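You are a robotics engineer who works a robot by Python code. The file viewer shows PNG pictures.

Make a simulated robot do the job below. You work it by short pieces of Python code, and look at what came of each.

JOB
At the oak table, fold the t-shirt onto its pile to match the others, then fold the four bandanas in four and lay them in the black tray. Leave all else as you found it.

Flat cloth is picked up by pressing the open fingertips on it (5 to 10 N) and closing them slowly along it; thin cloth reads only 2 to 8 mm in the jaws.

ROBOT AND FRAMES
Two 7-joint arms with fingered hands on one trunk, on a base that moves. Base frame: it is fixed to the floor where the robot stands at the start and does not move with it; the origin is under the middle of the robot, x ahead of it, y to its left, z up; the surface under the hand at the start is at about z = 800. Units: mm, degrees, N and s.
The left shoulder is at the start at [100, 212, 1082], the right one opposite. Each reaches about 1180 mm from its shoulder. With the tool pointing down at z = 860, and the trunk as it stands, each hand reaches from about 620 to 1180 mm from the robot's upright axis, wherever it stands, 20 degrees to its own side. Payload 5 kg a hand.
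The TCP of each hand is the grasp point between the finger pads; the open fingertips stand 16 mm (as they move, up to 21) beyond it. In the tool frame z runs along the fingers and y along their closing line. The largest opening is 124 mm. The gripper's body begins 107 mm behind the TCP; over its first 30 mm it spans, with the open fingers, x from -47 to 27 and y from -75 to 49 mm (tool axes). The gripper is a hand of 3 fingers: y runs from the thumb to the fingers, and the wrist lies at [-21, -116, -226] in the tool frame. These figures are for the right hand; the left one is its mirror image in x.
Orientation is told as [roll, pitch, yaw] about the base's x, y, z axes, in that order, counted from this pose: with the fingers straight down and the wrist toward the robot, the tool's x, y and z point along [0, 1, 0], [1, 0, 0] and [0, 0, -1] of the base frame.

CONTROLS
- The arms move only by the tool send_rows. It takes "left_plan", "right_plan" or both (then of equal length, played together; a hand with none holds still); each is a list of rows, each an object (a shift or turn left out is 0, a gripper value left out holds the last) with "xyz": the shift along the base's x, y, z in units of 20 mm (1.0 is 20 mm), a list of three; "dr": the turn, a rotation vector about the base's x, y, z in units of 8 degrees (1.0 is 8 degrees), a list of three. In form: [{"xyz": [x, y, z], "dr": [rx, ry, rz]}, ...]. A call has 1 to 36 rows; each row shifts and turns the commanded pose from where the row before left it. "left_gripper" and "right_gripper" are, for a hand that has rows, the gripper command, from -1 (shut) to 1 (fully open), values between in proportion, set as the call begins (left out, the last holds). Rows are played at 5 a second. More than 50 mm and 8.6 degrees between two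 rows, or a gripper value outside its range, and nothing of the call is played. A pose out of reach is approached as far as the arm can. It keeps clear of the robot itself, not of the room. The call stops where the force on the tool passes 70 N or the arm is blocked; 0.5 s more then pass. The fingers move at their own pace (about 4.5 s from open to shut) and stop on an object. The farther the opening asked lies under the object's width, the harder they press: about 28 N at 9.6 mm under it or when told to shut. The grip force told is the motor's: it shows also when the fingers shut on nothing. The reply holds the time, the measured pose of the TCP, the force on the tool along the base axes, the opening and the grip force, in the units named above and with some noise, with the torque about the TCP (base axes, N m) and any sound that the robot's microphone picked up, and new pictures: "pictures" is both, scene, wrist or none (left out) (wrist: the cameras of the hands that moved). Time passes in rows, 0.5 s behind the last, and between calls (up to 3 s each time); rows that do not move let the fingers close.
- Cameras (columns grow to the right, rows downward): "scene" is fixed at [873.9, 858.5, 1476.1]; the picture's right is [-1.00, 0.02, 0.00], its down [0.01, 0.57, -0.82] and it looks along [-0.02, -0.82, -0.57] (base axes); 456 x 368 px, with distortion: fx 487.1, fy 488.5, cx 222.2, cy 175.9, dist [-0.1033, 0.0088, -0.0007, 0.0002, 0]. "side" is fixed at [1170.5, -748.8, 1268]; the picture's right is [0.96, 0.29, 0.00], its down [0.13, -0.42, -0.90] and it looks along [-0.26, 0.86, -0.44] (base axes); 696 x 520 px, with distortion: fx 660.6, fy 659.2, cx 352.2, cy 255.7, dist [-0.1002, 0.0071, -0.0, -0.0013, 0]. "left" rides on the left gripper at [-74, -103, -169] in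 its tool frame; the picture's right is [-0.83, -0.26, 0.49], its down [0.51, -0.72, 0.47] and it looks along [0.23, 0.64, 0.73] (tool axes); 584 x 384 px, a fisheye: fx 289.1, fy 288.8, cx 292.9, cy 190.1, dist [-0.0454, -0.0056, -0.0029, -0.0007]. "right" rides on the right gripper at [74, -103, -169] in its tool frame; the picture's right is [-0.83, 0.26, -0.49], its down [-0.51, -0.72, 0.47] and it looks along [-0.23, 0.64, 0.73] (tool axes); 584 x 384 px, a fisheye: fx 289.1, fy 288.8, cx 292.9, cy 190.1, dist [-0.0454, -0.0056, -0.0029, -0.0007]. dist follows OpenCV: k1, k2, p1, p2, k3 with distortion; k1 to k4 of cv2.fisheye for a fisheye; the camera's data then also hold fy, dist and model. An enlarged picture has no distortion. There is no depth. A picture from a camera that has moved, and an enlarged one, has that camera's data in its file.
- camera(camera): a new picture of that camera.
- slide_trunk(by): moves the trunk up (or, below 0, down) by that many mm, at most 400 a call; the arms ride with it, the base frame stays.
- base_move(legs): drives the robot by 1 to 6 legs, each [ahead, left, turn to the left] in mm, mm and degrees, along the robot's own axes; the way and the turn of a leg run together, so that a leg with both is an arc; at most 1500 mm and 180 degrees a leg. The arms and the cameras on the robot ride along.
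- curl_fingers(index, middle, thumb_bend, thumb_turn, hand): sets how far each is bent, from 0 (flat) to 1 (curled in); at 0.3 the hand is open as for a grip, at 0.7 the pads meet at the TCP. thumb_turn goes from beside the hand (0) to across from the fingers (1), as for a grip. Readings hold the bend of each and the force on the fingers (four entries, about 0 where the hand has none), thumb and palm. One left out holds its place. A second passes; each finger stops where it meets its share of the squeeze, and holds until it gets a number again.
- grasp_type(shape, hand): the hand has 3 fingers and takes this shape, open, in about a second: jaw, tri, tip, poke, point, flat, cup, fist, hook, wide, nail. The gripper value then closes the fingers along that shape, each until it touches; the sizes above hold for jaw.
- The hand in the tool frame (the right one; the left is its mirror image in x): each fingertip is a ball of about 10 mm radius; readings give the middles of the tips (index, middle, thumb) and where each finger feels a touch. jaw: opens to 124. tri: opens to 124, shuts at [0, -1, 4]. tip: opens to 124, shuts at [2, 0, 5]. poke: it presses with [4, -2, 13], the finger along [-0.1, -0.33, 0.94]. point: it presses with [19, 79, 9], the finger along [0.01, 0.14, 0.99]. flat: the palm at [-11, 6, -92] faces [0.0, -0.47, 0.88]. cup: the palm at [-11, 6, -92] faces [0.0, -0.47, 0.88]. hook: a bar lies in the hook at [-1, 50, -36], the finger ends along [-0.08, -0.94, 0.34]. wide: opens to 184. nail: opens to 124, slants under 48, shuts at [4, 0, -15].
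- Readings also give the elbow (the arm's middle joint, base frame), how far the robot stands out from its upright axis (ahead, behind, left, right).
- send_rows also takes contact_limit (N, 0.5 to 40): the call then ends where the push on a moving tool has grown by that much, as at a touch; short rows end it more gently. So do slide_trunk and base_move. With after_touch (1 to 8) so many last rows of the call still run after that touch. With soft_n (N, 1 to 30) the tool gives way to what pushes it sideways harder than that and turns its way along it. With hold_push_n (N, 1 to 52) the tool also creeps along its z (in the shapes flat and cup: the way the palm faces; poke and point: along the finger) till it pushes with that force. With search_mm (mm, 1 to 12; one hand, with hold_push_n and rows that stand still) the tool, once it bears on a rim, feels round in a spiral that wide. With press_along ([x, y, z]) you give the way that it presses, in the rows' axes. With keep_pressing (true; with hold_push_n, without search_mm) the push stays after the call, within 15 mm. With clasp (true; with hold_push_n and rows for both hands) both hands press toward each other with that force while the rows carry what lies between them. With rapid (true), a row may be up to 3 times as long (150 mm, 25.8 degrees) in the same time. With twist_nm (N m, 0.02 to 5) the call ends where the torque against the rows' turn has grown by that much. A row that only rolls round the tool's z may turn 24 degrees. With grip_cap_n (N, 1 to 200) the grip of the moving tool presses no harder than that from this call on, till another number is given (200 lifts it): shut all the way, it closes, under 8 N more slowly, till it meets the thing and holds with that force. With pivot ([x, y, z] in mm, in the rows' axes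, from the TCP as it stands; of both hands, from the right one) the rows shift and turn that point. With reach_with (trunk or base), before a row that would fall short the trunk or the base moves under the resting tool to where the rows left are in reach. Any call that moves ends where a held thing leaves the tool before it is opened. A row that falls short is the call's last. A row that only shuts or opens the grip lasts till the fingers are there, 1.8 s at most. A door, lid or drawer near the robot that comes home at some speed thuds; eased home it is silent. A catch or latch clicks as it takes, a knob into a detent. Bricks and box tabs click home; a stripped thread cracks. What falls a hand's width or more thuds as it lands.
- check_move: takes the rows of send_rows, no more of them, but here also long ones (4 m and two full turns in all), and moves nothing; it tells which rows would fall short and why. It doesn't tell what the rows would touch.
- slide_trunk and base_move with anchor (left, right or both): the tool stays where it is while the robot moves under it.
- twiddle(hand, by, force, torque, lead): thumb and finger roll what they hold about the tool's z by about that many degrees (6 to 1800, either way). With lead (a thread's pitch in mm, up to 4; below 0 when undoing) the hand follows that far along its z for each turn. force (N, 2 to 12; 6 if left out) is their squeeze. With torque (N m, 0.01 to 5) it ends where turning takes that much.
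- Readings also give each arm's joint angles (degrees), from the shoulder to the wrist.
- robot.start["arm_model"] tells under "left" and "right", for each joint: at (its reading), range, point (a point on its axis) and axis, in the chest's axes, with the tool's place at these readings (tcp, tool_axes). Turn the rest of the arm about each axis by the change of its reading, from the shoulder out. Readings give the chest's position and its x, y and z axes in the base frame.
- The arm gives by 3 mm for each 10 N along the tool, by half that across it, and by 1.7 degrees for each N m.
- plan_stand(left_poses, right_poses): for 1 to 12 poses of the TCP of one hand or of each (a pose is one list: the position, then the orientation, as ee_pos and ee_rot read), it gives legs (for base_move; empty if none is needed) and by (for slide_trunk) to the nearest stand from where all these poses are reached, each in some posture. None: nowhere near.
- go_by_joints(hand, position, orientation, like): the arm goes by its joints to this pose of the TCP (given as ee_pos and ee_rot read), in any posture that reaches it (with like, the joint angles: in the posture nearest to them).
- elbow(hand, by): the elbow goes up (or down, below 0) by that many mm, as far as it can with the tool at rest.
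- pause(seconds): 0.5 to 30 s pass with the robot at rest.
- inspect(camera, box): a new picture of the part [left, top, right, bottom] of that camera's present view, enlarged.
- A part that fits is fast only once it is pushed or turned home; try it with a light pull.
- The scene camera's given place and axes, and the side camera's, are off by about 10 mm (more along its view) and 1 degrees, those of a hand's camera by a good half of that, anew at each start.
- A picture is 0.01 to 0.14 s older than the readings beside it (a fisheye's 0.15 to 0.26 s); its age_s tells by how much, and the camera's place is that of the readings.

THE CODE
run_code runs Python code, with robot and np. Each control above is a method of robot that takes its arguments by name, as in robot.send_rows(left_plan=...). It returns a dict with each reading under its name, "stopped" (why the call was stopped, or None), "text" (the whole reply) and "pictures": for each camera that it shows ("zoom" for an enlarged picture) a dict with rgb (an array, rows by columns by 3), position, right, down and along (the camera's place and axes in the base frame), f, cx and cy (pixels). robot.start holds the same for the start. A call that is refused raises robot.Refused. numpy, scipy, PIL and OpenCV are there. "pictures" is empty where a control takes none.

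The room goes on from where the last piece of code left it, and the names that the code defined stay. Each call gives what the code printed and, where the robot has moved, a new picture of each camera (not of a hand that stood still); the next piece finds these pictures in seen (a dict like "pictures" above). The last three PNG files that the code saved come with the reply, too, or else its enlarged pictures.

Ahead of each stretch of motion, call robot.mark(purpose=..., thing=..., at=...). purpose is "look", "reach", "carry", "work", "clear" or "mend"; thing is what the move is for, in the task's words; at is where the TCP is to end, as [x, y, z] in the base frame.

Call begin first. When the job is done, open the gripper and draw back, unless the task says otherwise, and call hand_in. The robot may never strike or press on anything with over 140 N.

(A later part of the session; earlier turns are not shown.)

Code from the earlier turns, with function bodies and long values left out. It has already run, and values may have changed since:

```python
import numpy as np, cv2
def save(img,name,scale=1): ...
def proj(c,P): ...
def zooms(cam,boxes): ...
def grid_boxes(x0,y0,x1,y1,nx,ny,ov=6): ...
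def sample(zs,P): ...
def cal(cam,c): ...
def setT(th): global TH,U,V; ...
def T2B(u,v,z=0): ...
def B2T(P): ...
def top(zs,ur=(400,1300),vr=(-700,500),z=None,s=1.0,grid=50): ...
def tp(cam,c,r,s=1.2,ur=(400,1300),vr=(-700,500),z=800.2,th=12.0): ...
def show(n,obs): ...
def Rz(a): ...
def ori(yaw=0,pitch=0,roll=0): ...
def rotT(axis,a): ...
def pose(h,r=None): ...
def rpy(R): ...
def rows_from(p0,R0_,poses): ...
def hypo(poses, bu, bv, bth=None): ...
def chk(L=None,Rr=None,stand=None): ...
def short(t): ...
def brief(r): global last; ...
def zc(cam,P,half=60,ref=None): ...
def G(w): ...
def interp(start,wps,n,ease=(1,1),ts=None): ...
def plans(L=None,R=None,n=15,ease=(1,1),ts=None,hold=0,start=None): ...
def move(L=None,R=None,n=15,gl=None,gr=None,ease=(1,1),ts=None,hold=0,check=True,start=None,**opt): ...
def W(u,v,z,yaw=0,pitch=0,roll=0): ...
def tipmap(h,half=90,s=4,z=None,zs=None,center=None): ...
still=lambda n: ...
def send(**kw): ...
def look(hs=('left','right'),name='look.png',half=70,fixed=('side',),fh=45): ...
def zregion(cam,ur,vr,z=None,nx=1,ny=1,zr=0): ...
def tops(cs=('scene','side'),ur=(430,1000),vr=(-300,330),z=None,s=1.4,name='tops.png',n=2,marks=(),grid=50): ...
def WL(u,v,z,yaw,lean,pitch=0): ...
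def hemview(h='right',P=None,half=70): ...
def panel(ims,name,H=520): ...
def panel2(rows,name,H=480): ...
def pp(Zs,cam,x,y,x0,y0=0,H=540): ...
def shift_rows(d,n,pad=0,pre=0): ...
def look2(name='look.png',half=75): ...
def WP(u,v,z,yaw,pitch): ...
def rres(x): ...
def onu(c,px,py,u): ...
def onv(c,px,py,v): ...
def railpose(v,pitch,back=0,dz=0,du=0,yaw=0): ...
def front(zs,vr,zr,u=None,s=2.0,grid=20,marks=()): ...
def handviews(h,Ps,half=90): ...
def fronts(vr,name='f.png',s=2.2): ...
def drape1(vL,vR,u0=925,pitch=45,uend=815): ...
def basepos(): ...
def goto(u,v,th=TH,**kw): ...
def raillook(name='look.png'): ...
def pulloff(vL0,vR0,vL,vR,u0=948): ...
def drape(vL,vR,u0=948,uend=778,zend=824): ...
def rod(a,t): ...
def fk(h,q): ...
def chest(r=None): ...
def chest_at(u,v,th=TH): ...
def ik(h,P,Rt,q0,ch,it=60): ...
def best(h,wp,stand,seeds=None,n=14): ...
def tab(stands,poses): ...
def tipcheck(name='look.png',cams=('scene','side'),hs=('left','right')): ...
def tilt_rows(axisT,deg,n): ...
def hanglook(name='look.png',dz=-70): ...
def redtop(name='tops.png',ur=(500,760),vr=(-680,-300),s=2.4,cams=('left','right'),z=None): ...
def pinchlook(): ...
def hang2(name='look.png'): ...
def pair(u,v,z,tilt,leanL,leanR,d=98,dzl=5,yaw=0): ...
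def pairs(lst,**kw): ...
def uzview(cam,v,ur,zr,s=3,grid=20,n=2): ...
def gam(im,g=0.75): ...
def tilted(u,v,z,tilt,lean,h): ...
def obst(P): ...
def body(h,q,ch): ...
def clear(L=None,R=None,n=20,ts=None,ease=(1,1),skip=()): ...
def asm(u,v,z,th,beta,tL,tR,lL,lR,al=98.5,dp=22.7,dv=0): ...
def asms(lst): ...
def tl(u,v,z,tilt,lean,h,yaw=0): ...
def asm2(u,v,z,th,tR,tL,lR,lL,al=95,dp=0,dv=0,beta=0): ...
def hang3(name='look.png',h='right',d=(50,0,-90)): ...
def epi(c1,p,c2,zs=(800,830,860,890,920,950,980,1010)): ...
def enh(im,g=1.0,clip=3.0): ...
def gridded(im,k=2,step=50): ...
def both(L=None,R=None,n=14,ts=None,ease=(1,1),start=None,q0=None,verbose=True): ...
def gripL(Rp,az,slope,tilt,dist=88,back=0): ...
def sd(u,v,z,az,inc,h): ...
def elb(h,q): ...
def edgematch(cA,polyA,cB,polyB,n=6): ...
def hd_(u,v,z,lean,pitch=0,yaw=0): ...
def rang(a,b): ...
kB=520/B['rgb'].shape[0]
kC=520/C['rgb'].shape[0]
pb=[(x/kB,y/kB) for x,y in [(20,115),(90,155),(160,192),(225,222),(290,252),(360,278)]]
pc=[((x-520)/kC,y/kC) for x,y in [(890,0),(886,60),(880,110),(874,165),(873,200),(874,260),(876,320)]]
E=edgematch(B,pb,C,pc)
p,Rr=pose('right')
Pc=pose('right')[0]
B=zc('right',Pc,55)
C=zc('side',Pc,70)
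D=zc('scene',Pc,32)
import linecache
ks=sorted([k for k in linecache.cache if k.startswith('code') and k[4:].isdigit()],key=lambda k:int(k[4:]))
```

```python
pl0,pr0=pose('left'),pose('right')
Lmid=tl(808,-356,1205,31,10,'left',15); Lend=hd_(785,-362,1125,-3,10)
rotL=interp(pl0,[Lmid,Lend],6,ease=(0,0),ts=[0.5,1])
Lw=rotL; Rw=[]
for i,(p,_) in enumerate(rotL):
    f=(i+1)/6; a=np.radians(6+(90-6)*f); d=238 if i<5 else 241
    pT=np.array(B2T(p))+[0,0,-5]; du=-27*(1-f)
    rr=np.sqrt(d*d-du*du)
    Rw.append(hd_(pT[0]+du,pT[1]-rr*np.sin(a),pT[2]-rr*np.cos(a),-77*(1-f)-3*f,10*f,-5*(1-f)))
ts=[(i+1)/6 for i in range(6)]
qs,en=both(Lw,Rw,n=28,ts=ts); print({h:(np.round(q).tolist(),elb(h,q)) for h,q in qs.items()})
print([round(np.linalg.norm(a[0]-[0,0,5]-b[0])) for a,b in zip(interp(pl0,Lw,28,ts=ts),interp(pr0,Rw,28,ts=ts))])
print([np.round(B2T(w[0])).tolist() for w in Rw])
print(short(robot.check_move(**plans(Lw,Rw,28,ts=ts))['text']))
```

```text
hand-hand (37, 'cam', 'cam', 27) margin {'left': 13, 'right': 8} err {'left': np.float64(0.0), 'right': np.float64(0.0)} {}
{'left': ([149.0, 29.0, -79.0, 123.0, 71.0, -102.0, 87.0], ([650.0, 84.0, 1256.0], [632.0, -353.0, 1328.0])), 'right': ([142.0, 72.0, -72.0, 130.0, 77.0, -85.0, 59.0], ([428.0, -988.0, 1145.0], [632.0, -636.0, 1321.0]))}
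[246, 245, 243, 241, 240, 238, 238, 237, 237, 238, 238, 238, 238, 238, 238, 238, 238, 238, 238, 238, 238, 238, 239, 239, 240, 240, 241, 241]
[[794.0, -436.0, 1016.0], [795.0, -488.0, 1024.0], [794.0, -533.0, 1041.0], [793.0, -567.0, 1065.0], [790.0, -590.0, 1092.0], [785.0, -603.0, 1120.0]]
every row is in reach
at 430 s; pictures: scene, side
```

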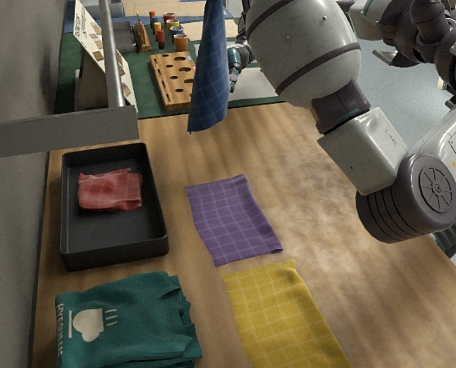

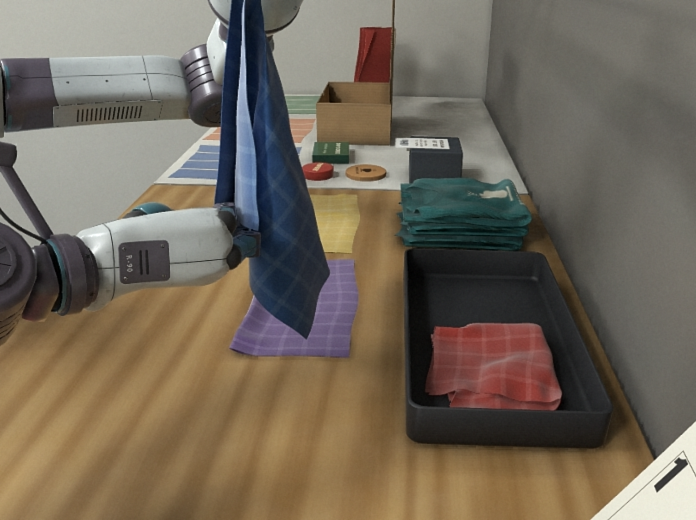

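```python
Lend=hd_(800,-362,1125,-3,10)
rotL=interp(pl0,[Lmid,Lend],6,ease=(0,0),ts=[0.5,1]); Lw=rotL; Rw=[]
for i,(p,_) in enumerate(rotL):
    f=(i+1)/6; a=np.radians(6+(90-6)*f); d=238 if i<5 else 241
    pT=np.array(B2T(p))+[0,0,-5]; du=-27*(1-f); rr=np.sqrt(d*d-du*du)
    Rw.append(hd_(pT[0]+du,pT[1]-rr*np.sin(a),pT[2]-rr*np.cos(a),-77*(1-f)-3*f,10*f,-5*(1-f)))
qs,en=both(Lw,Rw,n=28,ts=ts)
for pe in (35,43):
    q2,e2=both([hd_(940,-362,955,0,15),hd_(825,-362,829,0,pe)],[hd_(940,-606,950,0,15),hd_(825,-606,824,0,pe)],n=20,start=en,q0=qs); print({h:(np.round(q).tolist(),elb(h,q)) for h,q in q2.items()})
robot.mark(purpose='mend',thing='blue bandana: open it out flat between the hands',at=Lw[-1][0].tolist())
r=move(Lw,Rw,n=28,ts=ts,hold=3)
Pc=(pose('left')[0]+pose('right')[0])/2+T2B(0,0,-130)
D=zc('scene',Pc,80); B=zc('right',Pc,170); C=zc('side',Pc,250); A=zc('left',Pc,170)
panel2([[A['rgb'],B['rgb']],[C['rgb'],D['rgb']]],'look.png',H=584)
```

```text
hand-hand (37, 'cam', 'cam', 27) margin {'left': 14, 'right': 8} err {'left': np.float64(0.0), 'right': np.float64(0.0)} {}
hand-hand (37, 'cam', 'cam', 0) margin {'left': 11, 'right': 4} err {'left': np.float64(0.0), 'right': np.float64(0.0)} {'l:table': (16, 'thumb', 19), 'r:table': (11, 'thumb', 19)}
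{'left': ([122.0, 29.0, -107.0, 133.0, 5.0, -101.0, 106.0], ([684.0, 84.0, 1043.0], [601.0, -341.0, 947.0])), 'right': ([105.0, 78.0, -91.0, 140.0, -5.0, -63.0, 93.0], ([386.0, -1004.0, 1033.0], [601.0, -627.0, 942.0]))}
hand-hand (37, 'cam', 'cam', 0) margin {'left': 10, 'right': 4} err {'left': np.float64(0.0), 'right': np.float64(0.0)} {'l:table': (11, 'thumb', 19), 'r:table': (6, 'thumb', 19)}
{'left': ([121.0, 28.0, -111.0, 133.0, -6.0, -105.0, 107.0], ([687.0, 75.0, 1031.0], [587.0, -341.0, 915.0])), 'right': ([100.0, 77.0, -92.0, 140.0, -20.0, -64.0, 99.0], ([381.0, -1004.0, 1022.0], [586.0, -627.0, 910.0]))}
>> ["left joints allow a turn about the tool's z of: [240.0, -90.0]", "right joints allow a turn about the tool's z of: [80.0, -190.0]"]
t=435.9 stopped=None base=[227.8, -290.5, 13.4] chest=[306.2, -272.1, 1096.0]
 left: T=[799.9, -361.9, 1125.3] rpyT=[3.4, -9.9, -0.1] F=[-0.2, -0.1, -0.4] w=0.0 grip=27.9 ff=[0.0, 0.0, 0.0, 0.0, 0.1, 0.0] elbowT=[655.0, 82.0, 1248.0] q=[147.4, 29.0, -78.6, 120.7, 69.6, -102.2, 85.3]
    tips=[[-8.7, 5.4, 6.1], [15.7, 2.0, 4.1], [1.4, -6.8, 3.5]] tipsT=[[806.3, -370.2, 1119.7], [802.4, -346.0, 1122.5], [793.8, -360.3, 1120.8]]
 right: T=[800.0, -603.1, 1120.6] rpyT=[3.4, -10.1, 0.1] F=[0.1, -0.1, 0.2] w=0.0 grip=28.0 ff=[0.1, 0.1, 0.1, 0.0, 0.0, 0.0] elbowT=[438.0, -985.0, 1141.0] q=[140.0, 70.9, -70.3, 128.3, 75.7, -84.9, 58.0]
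    tips=[[8.1, 2.8, 5.3], [-15.0, 3.5, 5.6], [-1.8, -6.4, 3.1]] tipsT=[[803.6, -594.7, 1116.4], [804.7, -617.8, 1114.8], [794.3, -604.8, 1116.3]]
at 436 s; pictures: scene, right, left, side, look.png
```

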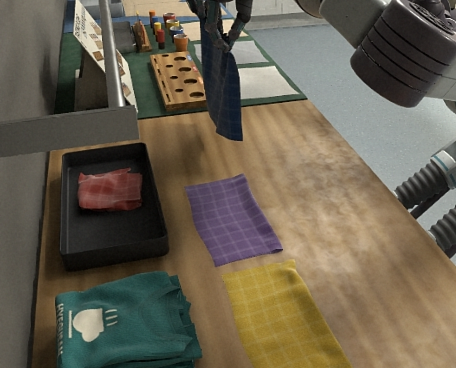

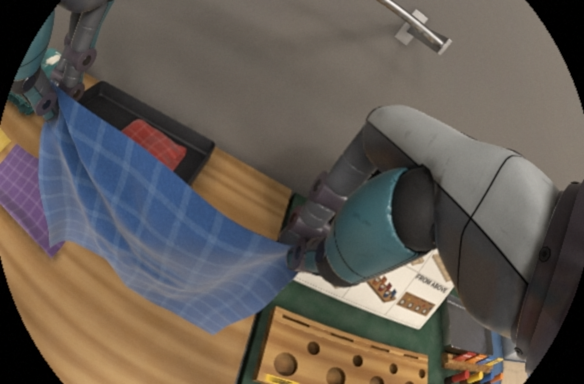

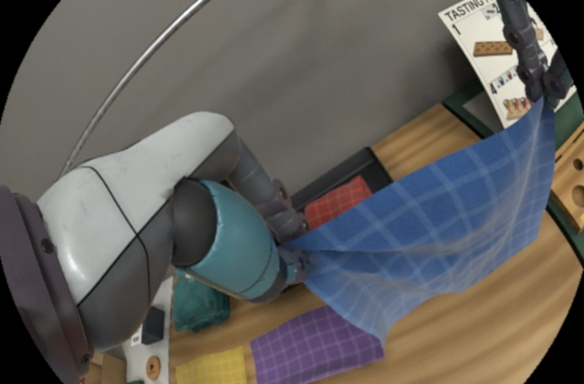

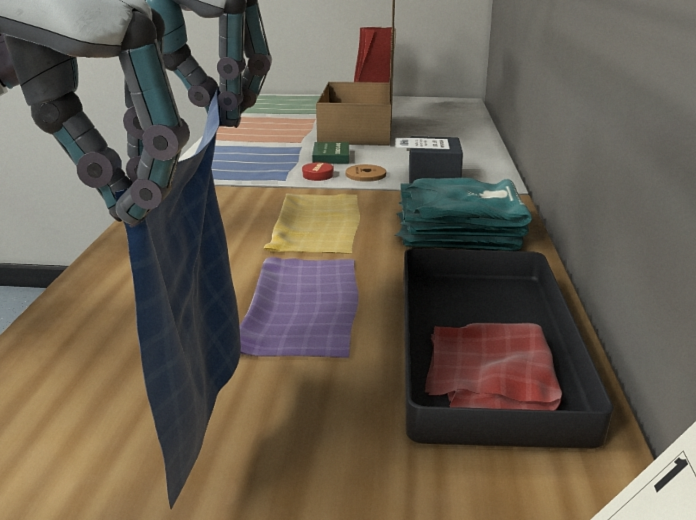

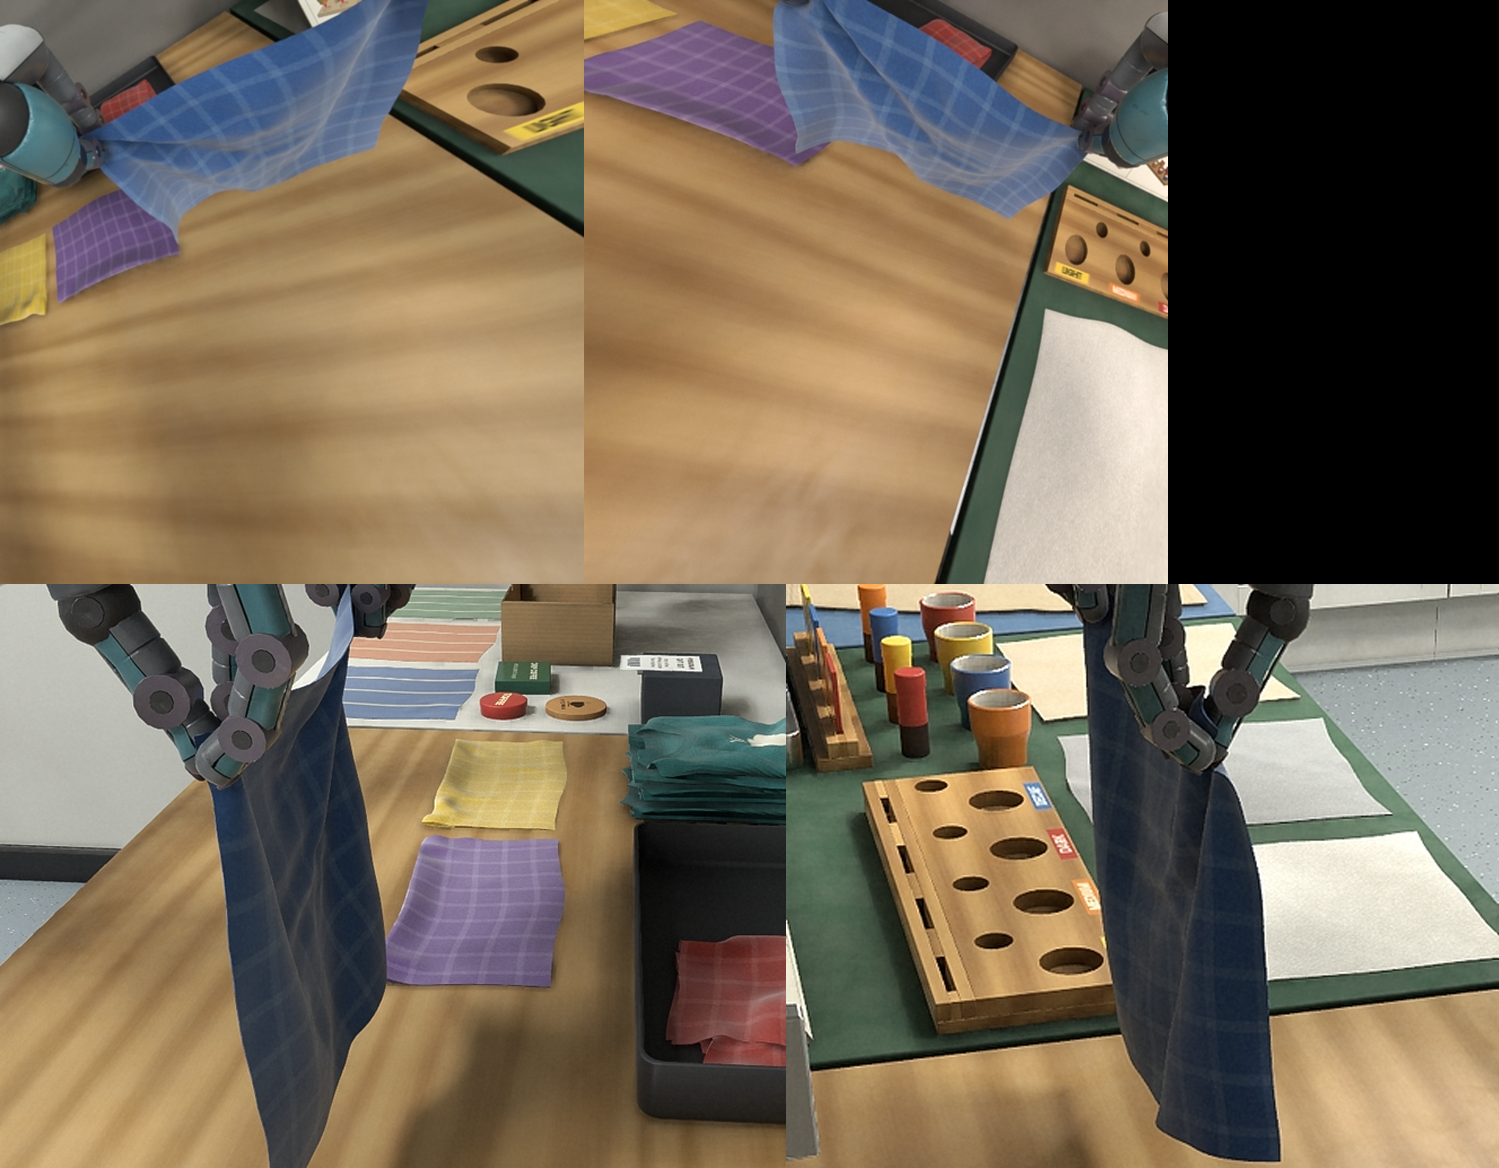

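```python
k=584/D['rgb'].shape[0]
BL=show('bottom left',[(A,178,240),(B,798-584,152),(D,(1281-786)/k,(1161-584)/k)])
BR=show('bottom right',[(A,376,148),(B,1010-584,219),(cal('side',seen['side']),170,510),(D,(1157-786)/k,(1124-584)/k)])
print(np.linalg.norm(BL-BR))
def vzview(cam,u,vr,zr,s=2.4,grid=20):
    c=cal(cam,robot.camera(camera=cam)['pictures'][cam]); P=[T2B(u,v,z) for v in np.linspace(*vr,5) for z in np.linspace(*zr,5)]; uv=proj(c,P); H,Wd=c['rgb'].shape[:2]
    x0,y0=np.clip(uv.min(0)-3,0,[Wd,H]); x1,y1=np.clip(uv.max(0)+3,0,[Wd,H])
    zs=[cal(cam,q) for q in zooms(cam,grid_boxes(x0,y0,x1,y1,2,2,4))]
    zz=zr[1]-np.arange(int((zr[1]-zr[0])*s))/s; vs=vr[1]-np.arange(int((vr[1]-vr[0])*s))/s
    A_,B_=np.meshgrid(zz,vs,indexing='ij'); P=u*U+B_[...,None]*V+A_[...,None]*np.array([0,0,1.])
    im=np.ascontiguousarray(sample(zs,P)).astype(np.uint8); ov=im.copy()
    for a in range(int(np.ceil(zr[0]/grid))*grid,int(zr[1])+1,grid): r_=int((zr[1]-a)*s); cv2.line(ov,(0,r_),(im.shape[1],r_),(255,255,255),1)
    for b in range(int(np.ceil(vr[0]/grid))*grid,int(vr[1])+1,grid): q=int((vr[1]-b)*s); cv2.line(ov,(q,0),(q,im.shape[0]),(255,255,255),1)
    im=cv2.addWeighted(im,0.8,ov,0.2,0)
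    for a in range(int(np.ceil(zr[0]/grid))*grid,int(zr[1])+1,grid): cv2.putText(im,str(a),(2,int((zr[1]-a)*s)-2),0,0.4,(255,255,0),1,cv2.LINE_AA)
    for b in range(int(np.ceil(vr[0]/grid))*grid,int(vr[1])+1,grid): cv2.putText(im,str(b),(int((vr[1]-b)*s)+2,12),0,0.4,(255,255,0),1,cv2.LINE_AA)
    return im
save(np.hstack([vzview(h,800,(-650,-320),(830,1160),s=2.2) for h in ('left','right')]),'a.png')
```

```text
bottom left [ 762.9 -338.   886.1] [2.6 0.8 3.3]
bottom right [ 790.2 -603.9  809.1] [24.4 21.6 20.9 42.1]
278.087270061231
at 436 s; pictures: a.png
```

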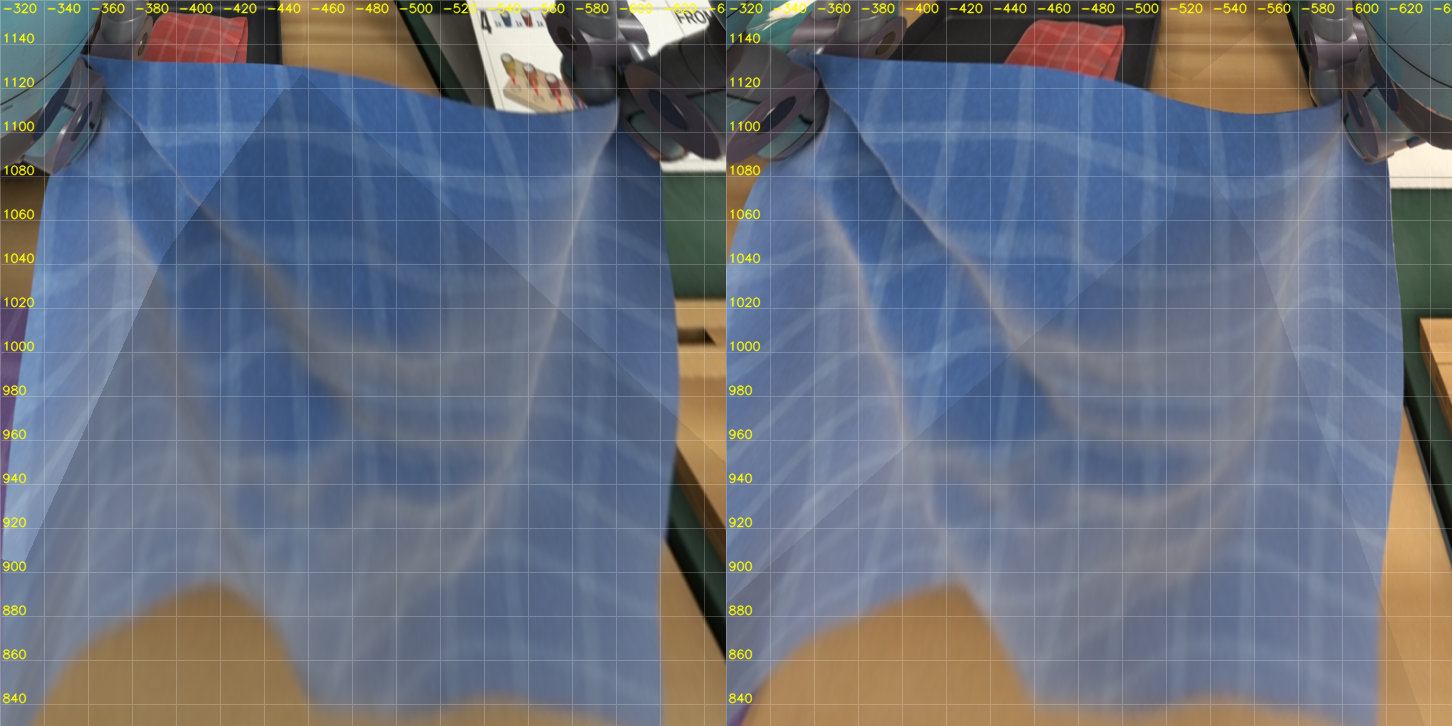

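```python
BR=show('bottom right',[(A,376,148),(B,1010-584,219),(cal('side',seen['side']),170,510)])
print(np.linalg.norm(BL-BR))
SD=cal('side',seen['side'])
polyB=[(798-584,152),(830-584,148),(862-584,140),(890-584,152),(915-584,172),(945-584,189),(975-584,200),(1010-584,219)]
edgematch(A,[(186,215),(215,195),(250,191),(290,180),(330,162)],B,polyB)
edgematch(SD,[(240,360),(232,378),(220,392),(210,420),(200,450),(185,480)],B,polyB)
```

```text
bottom right [ 793.  -612.9  848. ] [1.2 1.2 0.2]
279.10756477044765
(186, 215) [261. 144.] [ 796.2 -359.8  868. ] [0.1 0.1]
(215, 195) [282. 142.] [ 769.6 -421.   979. ] [0. 0.]
(250, 191) [269. 142.] [ 734.3 -450.3 1067.2] [0.1 0.1]
(290, 180) [268. 143.] [ 719.4 -468.6 1110.2] [0. 0.]
(330, 162) [276. 140.] [ 712.9 -481.4 1135.7] [0. 0.]
(240, 360) [309. 155.] [ 808.9 -415.   864. ] [0. 0.]
(232, 378) [323. 166.] [ 805.1 -437.7  856.7] [0.1 0.1]
(220, 392) [338. 176.] [ 799.3 -464.8  858.6] [0.1 0.1]
(210, 420) [360. 188.] [ 797.6 -500.2  851.4] [0. 0.]
(200, 450) [386. 198.] [ 799.1 -541.5  850.3] [0. 0.]
(185, 480) [408. 209.] [ 796.5 -580.2  850.4] [0. 0.]
at 436 s; pictures: none, as the robot has not moved
```

```python
pts=[(812,1082,11),(838,1052,12),(890,1008,14),(948,955,15)]
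Lw=[hd_(u,-360,z-13,-13,p) for u,z,p in pts]; Rw=[hd_(u,-604,z,-11,p) for u,z,p in pts]
both(Lw,Rw,n=18)
robot.mark(purpose='work',thing='blue bandana: lay its lower half on the table',at=Lw[-1][0].tolist())
r=move(Lw,Rw,n=18,hold=2)
redtop(ur=(760,1000),vr=(-660,-300),s=2.3,cams=('left','right'),z=800)
panel2([[zc('scene',T2B(890,-480,850),55)['rgb'],zc('side',T2B(890,-480,860),150)['rgb']]],'look.png',H=560)
```

```text
hand-hand (39, 'cam', 'cam', 0) margin {'left': 9, 'right': 15} err {'left': np.float64(0.0), 'right': np.float64(0.0)} {}
>> ["left joints allow a turn about the tool's z of: [240.0, -100.0]", "right joints allow a turn about the tool's z of: [120.0, -210.0]"]
t=440.4 stopped=None base=[227.8, -290.4, 13.4] chest=[306.3, -272.0, 1094.9]
 left: T=[948.2, -360.0, 942.0] rpyT=[12.5, -15.0, 0.1] F=[-0.8, -0.4, -0.2] w=0.0 grip=27.5 ff=[0.1, 0.0, 0.1, 0.0, 0.0, 0.0] elbowT=[695.0, 46.0, 1161.0] q=[136.8, 24.4, -96.2, 109.4, 45.5, -92.1, 82.6]
    tips=[[-8.7, 5.4, 6.1], [15.7, 2.0, 4.1], [1.4, -6.8, 3.5]] tipsT=[[955.4, -367.1, 935.8], [950.2, -343.7, 941.9], [942.4, -357.8, 937.2]]
 right: T=[947.2, -603.8, 955.1] rpyT=[10.9, -15.0, 0.1] F=[-0.2, -0.2, 0.6] w=0.0 grip=28.1 ff=[0.0, 0.0, 0.0, 0.0, 0.0, 0.1] elbowT=[466.0, -976.0, 1079.0] q=[123.4, 68.5, -79.8, 117.3, 56.3, -56.8, 60.5]
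    tips=[[8.1, 2.8, 5.3], [-15.0, 3.5, 5.6], [-1.8, -6.4, 3.1]] tipsT=[[950.8, -594.8, 952.3], [952.8, -617.5, 948.0], [941.9, -605.0, 950.2]]
at 440 s; pictures: scene, right, left, side, tops.png, look.png
```

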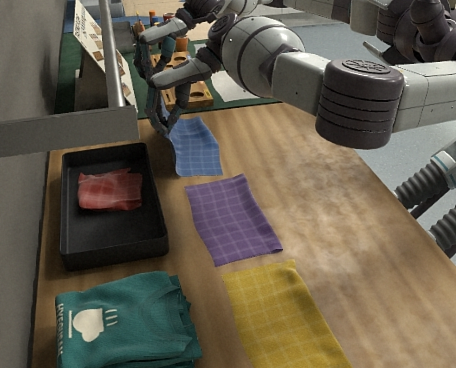

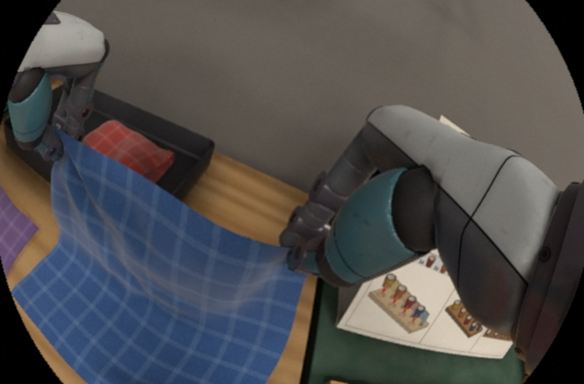

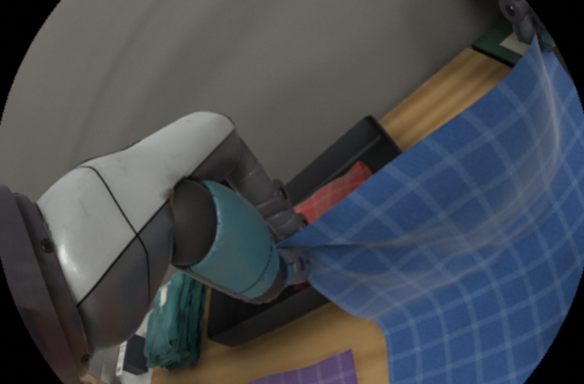

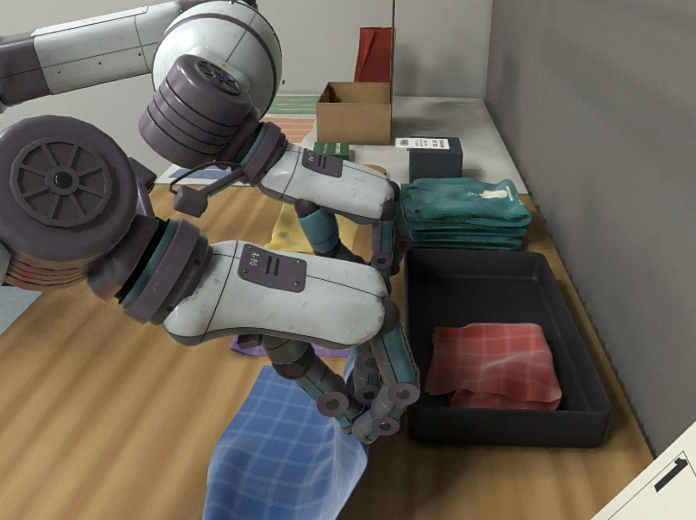

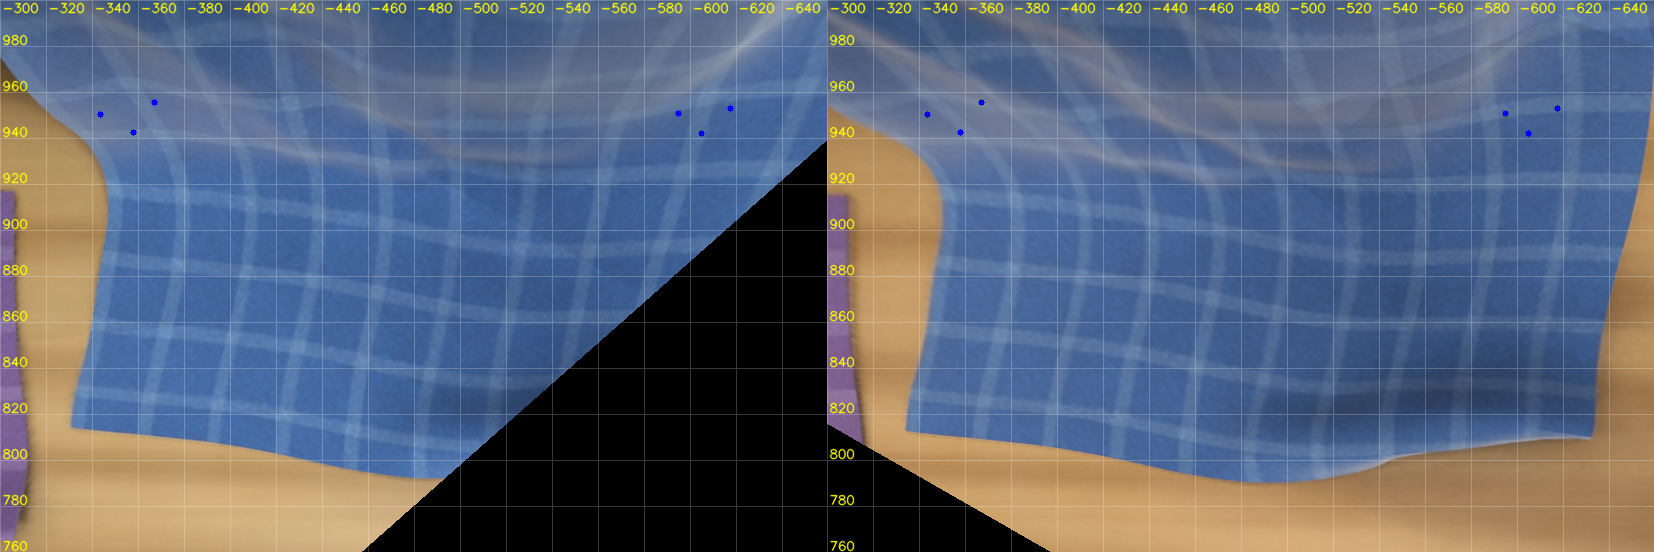

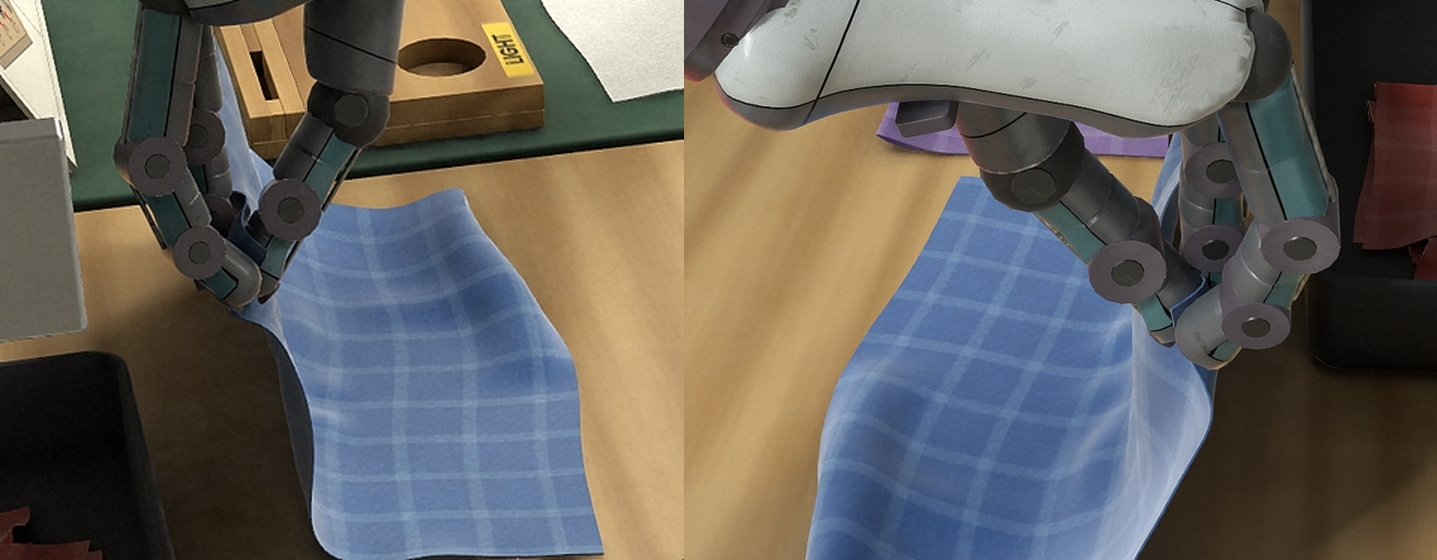

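```python
D=zc('scene',T2B(825,-570,808),22); B=zc('right',T2B(830,-580,808),60)
try: C=zc('side',T2B(830,-540,808),70)
except Exception as e: C=B
panel2([[enh(D['rgb'],clip=2),enh(C['rgb'],clip=2)]],'look.png',H=620); save(enh(B['rgb'],clip=2),'b.png')
```

```text
at 440 s; pictures: look.png, b.png
```

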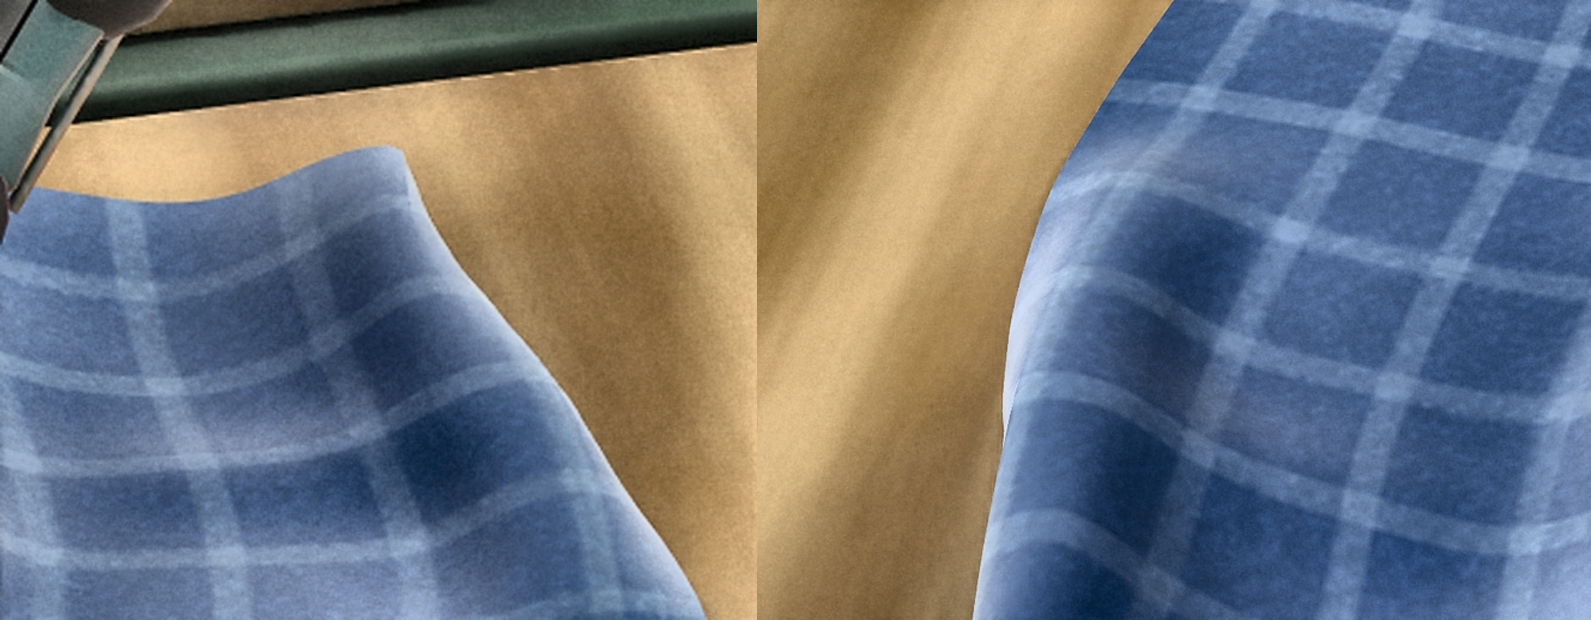

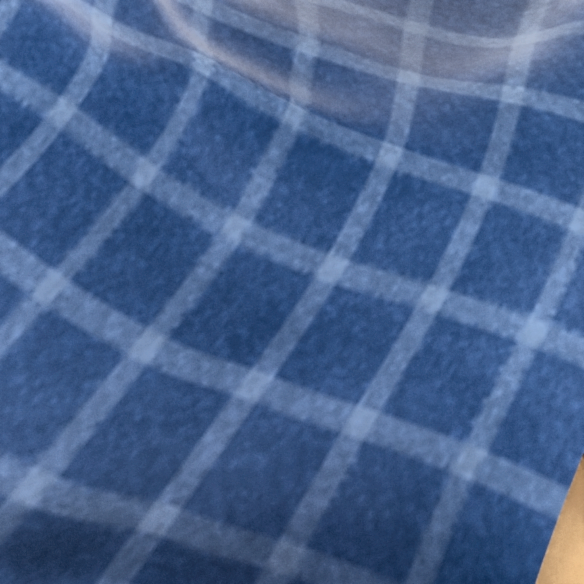

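```python
Lw=[hd_(954,-360,942,-13,15)]; Rw=[hd_(986,-603,957,-11,15)]
both(Lw,Rw,n=6)
robot.mark(purpose='work',thing='blue bandana: draw its lower half flat',at=Rw[-1][0].tolist())
r=move(Lw,Rw,n=6,hold=1)
redtop(ur=(760,1000),vr=(-660,-300),s=2.3,cams=('side','right'),z=800)
panel2([[zc('scene',T2B(890,-480,830),50)['rgb'],zc('scene',T2B(835,-570,808),22)['rgb']]],'look.png',H=560)
```

```text
hand-hand (47, 'cam', 'cam', 1) margin {'left': 23, 'right': 27} err {'left': np.float64(0.0), 'right': np.float64(0.1)} {}
>> ["left joints allow a turn about the tool's z of: [240.0, -100.0]", "right joints allow a turn about the tool's z of: [130.0, -210.0]"]
t=442.1 stopped=None base=[227.8, -290.4, 13.4] chest=[305.8, -271.9, 1096.1]
 left: T=[954.1, -359.7, 942.6] rpyT=[12.9, -15.1, -0.1] F=[0.1, -0.2, -0.4] w=0.0 grip=27.7 ff=[0.0, 0.1, 0.0, 0.1, 0.1, 0.0] elbowT=[695.0, 44.0, 1164.0] q=[137.0, 24.1, -96.8, 108.5, 45.4, -91.6, 82.2]
    tips=[[-8.7, 5.4, 6.1], [15.7, 2.0, 4.1], [1.4, -6.8, 3.5]] tipsT=[[961.3, -366.8, 936.4], [956.2, -343.5, 942.6], [948.3, -357.5, 937.8]]
 right: T=[986.4, -603.0, 957.2] rpyT=[10.9, -15.0, 0.1] F=[0.0, -0.2, 0.4] w=0.0 grip=28.0 ff=[0.0, 0.0, 0.0, 0.0, 0.1, 0.0] elbowT=[493.0, -962.0, 1081.0] q=[124.1, 64.9, -80.8, 111.3, 57.2, -55.4, 58.2]
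    tips=[[8.1, 2.8, 5.3], [-15.0, 3.5, 5.6], [-1.8, -6.4, 3.1]] tipsT=[[990.0, -594.1, 954.4], [991.9, -616.7, 950.1], [981.1, -604.2, 952.3]]
at 442 s; pictures: scene, right, left, side, tops.png, look.png
```

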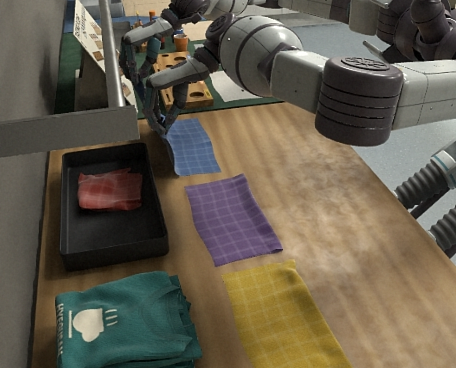

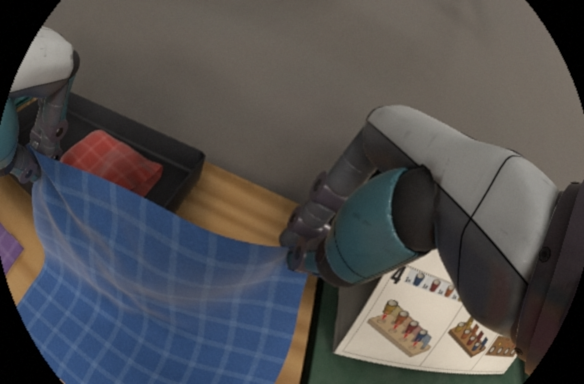

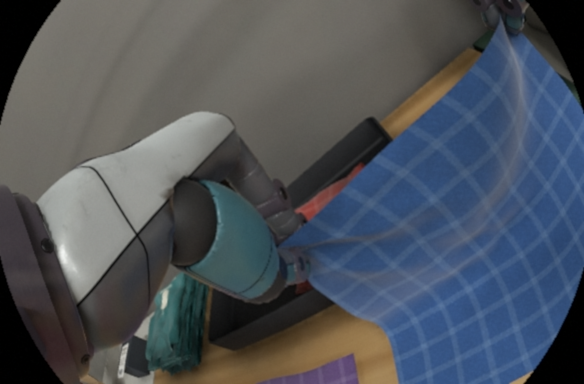

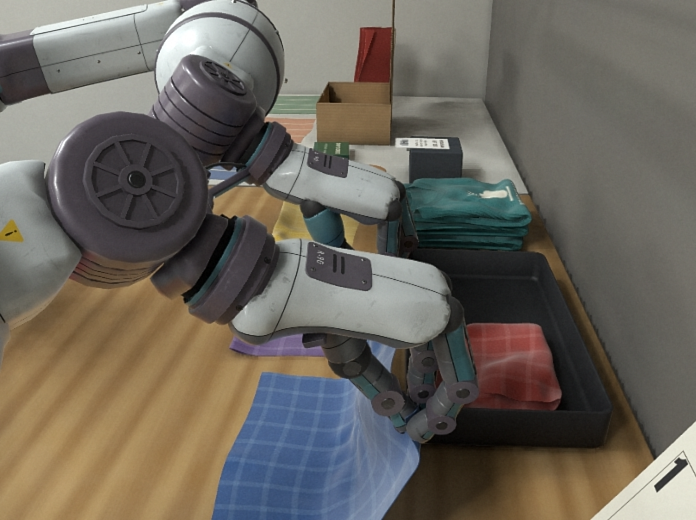

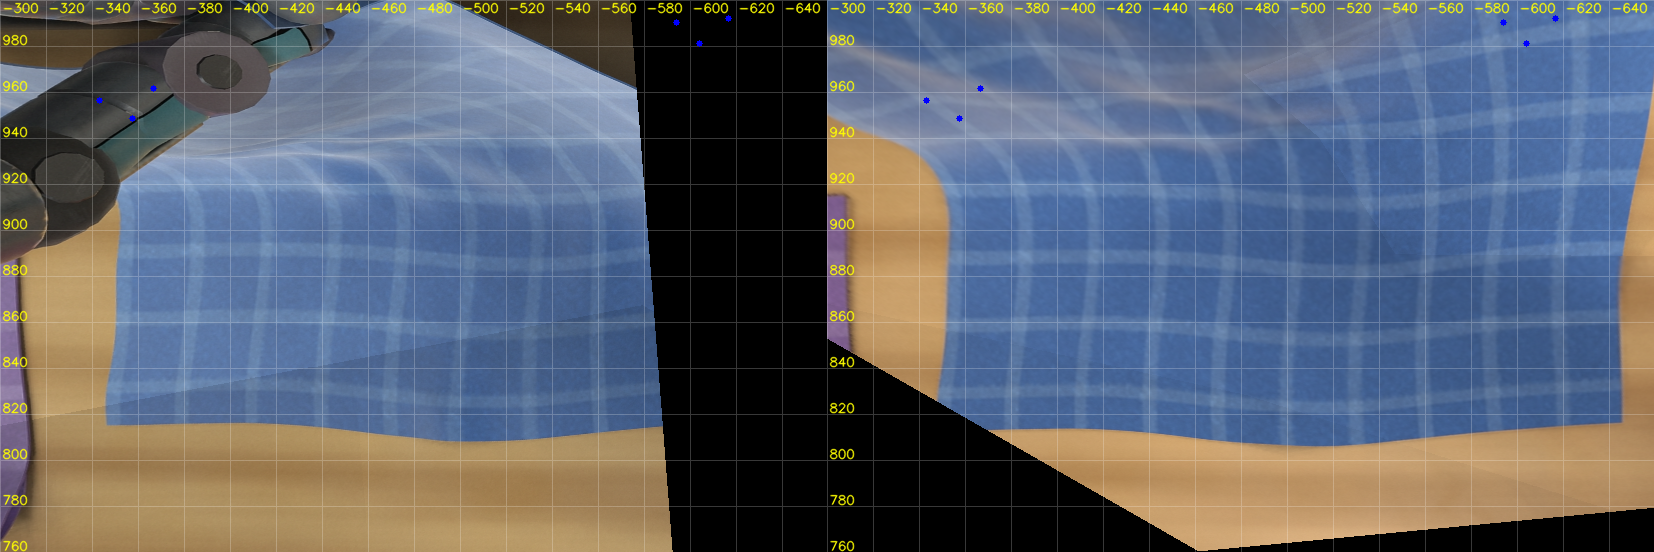

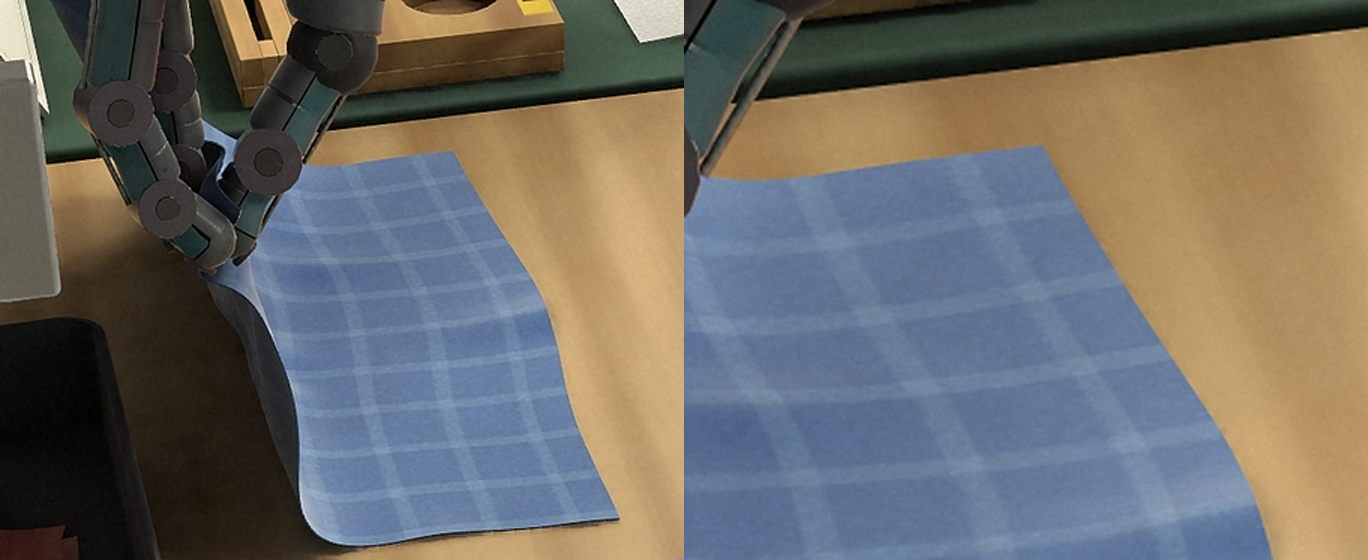

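```python
Lw=[hd_(925,-365,928,-13,21),hd_(890,-372,892,-13,29),hd_(866,-378,848,-13,35)]
Rw=[hd_(940,-610,937,-11,21),hd_(888,-617,896,-11,29),hd_(845,-624,845,-11,35)]
both(Lw,Rw,n=14,ts=[0.33,0.66,1])
robot.mark(purpose='work',thing='blue bandana: first fold',at=Rw[-1][0].tolist())
r=move(Lw,Rw,n=14,ts=[0.33,0.66,1],hold=1)
redtop(ur=(760,1000),vr=(-680,-310),s=2.3,cams=('left','right'),z=800)
panel2([[zc('scene',T2B(890,-480,815),50)['rgb'],zc('side',T2B(880,-480,815),140)['rgb']]],'look.png',H=560)
```

```text
hand-hand (45, 'cam', 'cam', 6) margin {'left': 7, 'right': 9} err {'left': np.float64(0.0), 'right': np.float64(0.0)} {'l:table': (35, 'thumb', 13), 'r:table': (32, 'thumb', 13)}
>> ["left joints allow a turn about the tool's z of: [100.0, -10.0]", "right joints allow a turn about the tool's z of: [110.0, -30.0]"]
t=445.2 stopped=None base=[227.7, -290.4, 13.4] chest=[305.8, -271.8, 1096.2]
 left: T=[865.6, -377.8, 847.0] rpyT=[13.3, -34.7, 0.2] F=[-0.5, -0.3, -0.2] w=0.0 grip=28.0 ff=[0.1, 0.1, 0.1, 0.0, 0.0, 0.0] elbowT=[715.0, 4.0, 1105.0] q=[130.3, 19.0, -110.2, 123.5, 18.2, -107.9, 104.5]
    tips=[[-8.7, 5.4, 6.1], [15.7, 2.0, 4.1], [1.4, -6.8, 3.5]] tipsT=[[874.6, -384.8, 843.5], [867.4, -361.6, 847.8], [861.8, -375.6, 840.6]]
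 right: T=[845.0, -623.8, 845.0] rpyT=[11.4, -34.9, -0.5] F=[0.1, -0.3, 0.6] w=0.0 grip=28.5 ff=[0.0, 0.1, 0.0, 0.0, 0.0, 0.0] elbowT=[342.0, -1015.0, 1048.0] q=[99.6, 83.2, -82.0, 135.4, -1.6, -43.8, 97.2]
    tips=[[7.9, 2.4, 5.5], [-14.6, 1.6, 3.9], [-2.4, -8.5, 4.1]] tipsT=[[849.2, -615.0, 843.2], [850.0, -637.4, 840.4], [840.6, -625.3, 836.5]]
at 445 s; pictures: scene, right, left, side, tops.png, look.png
```

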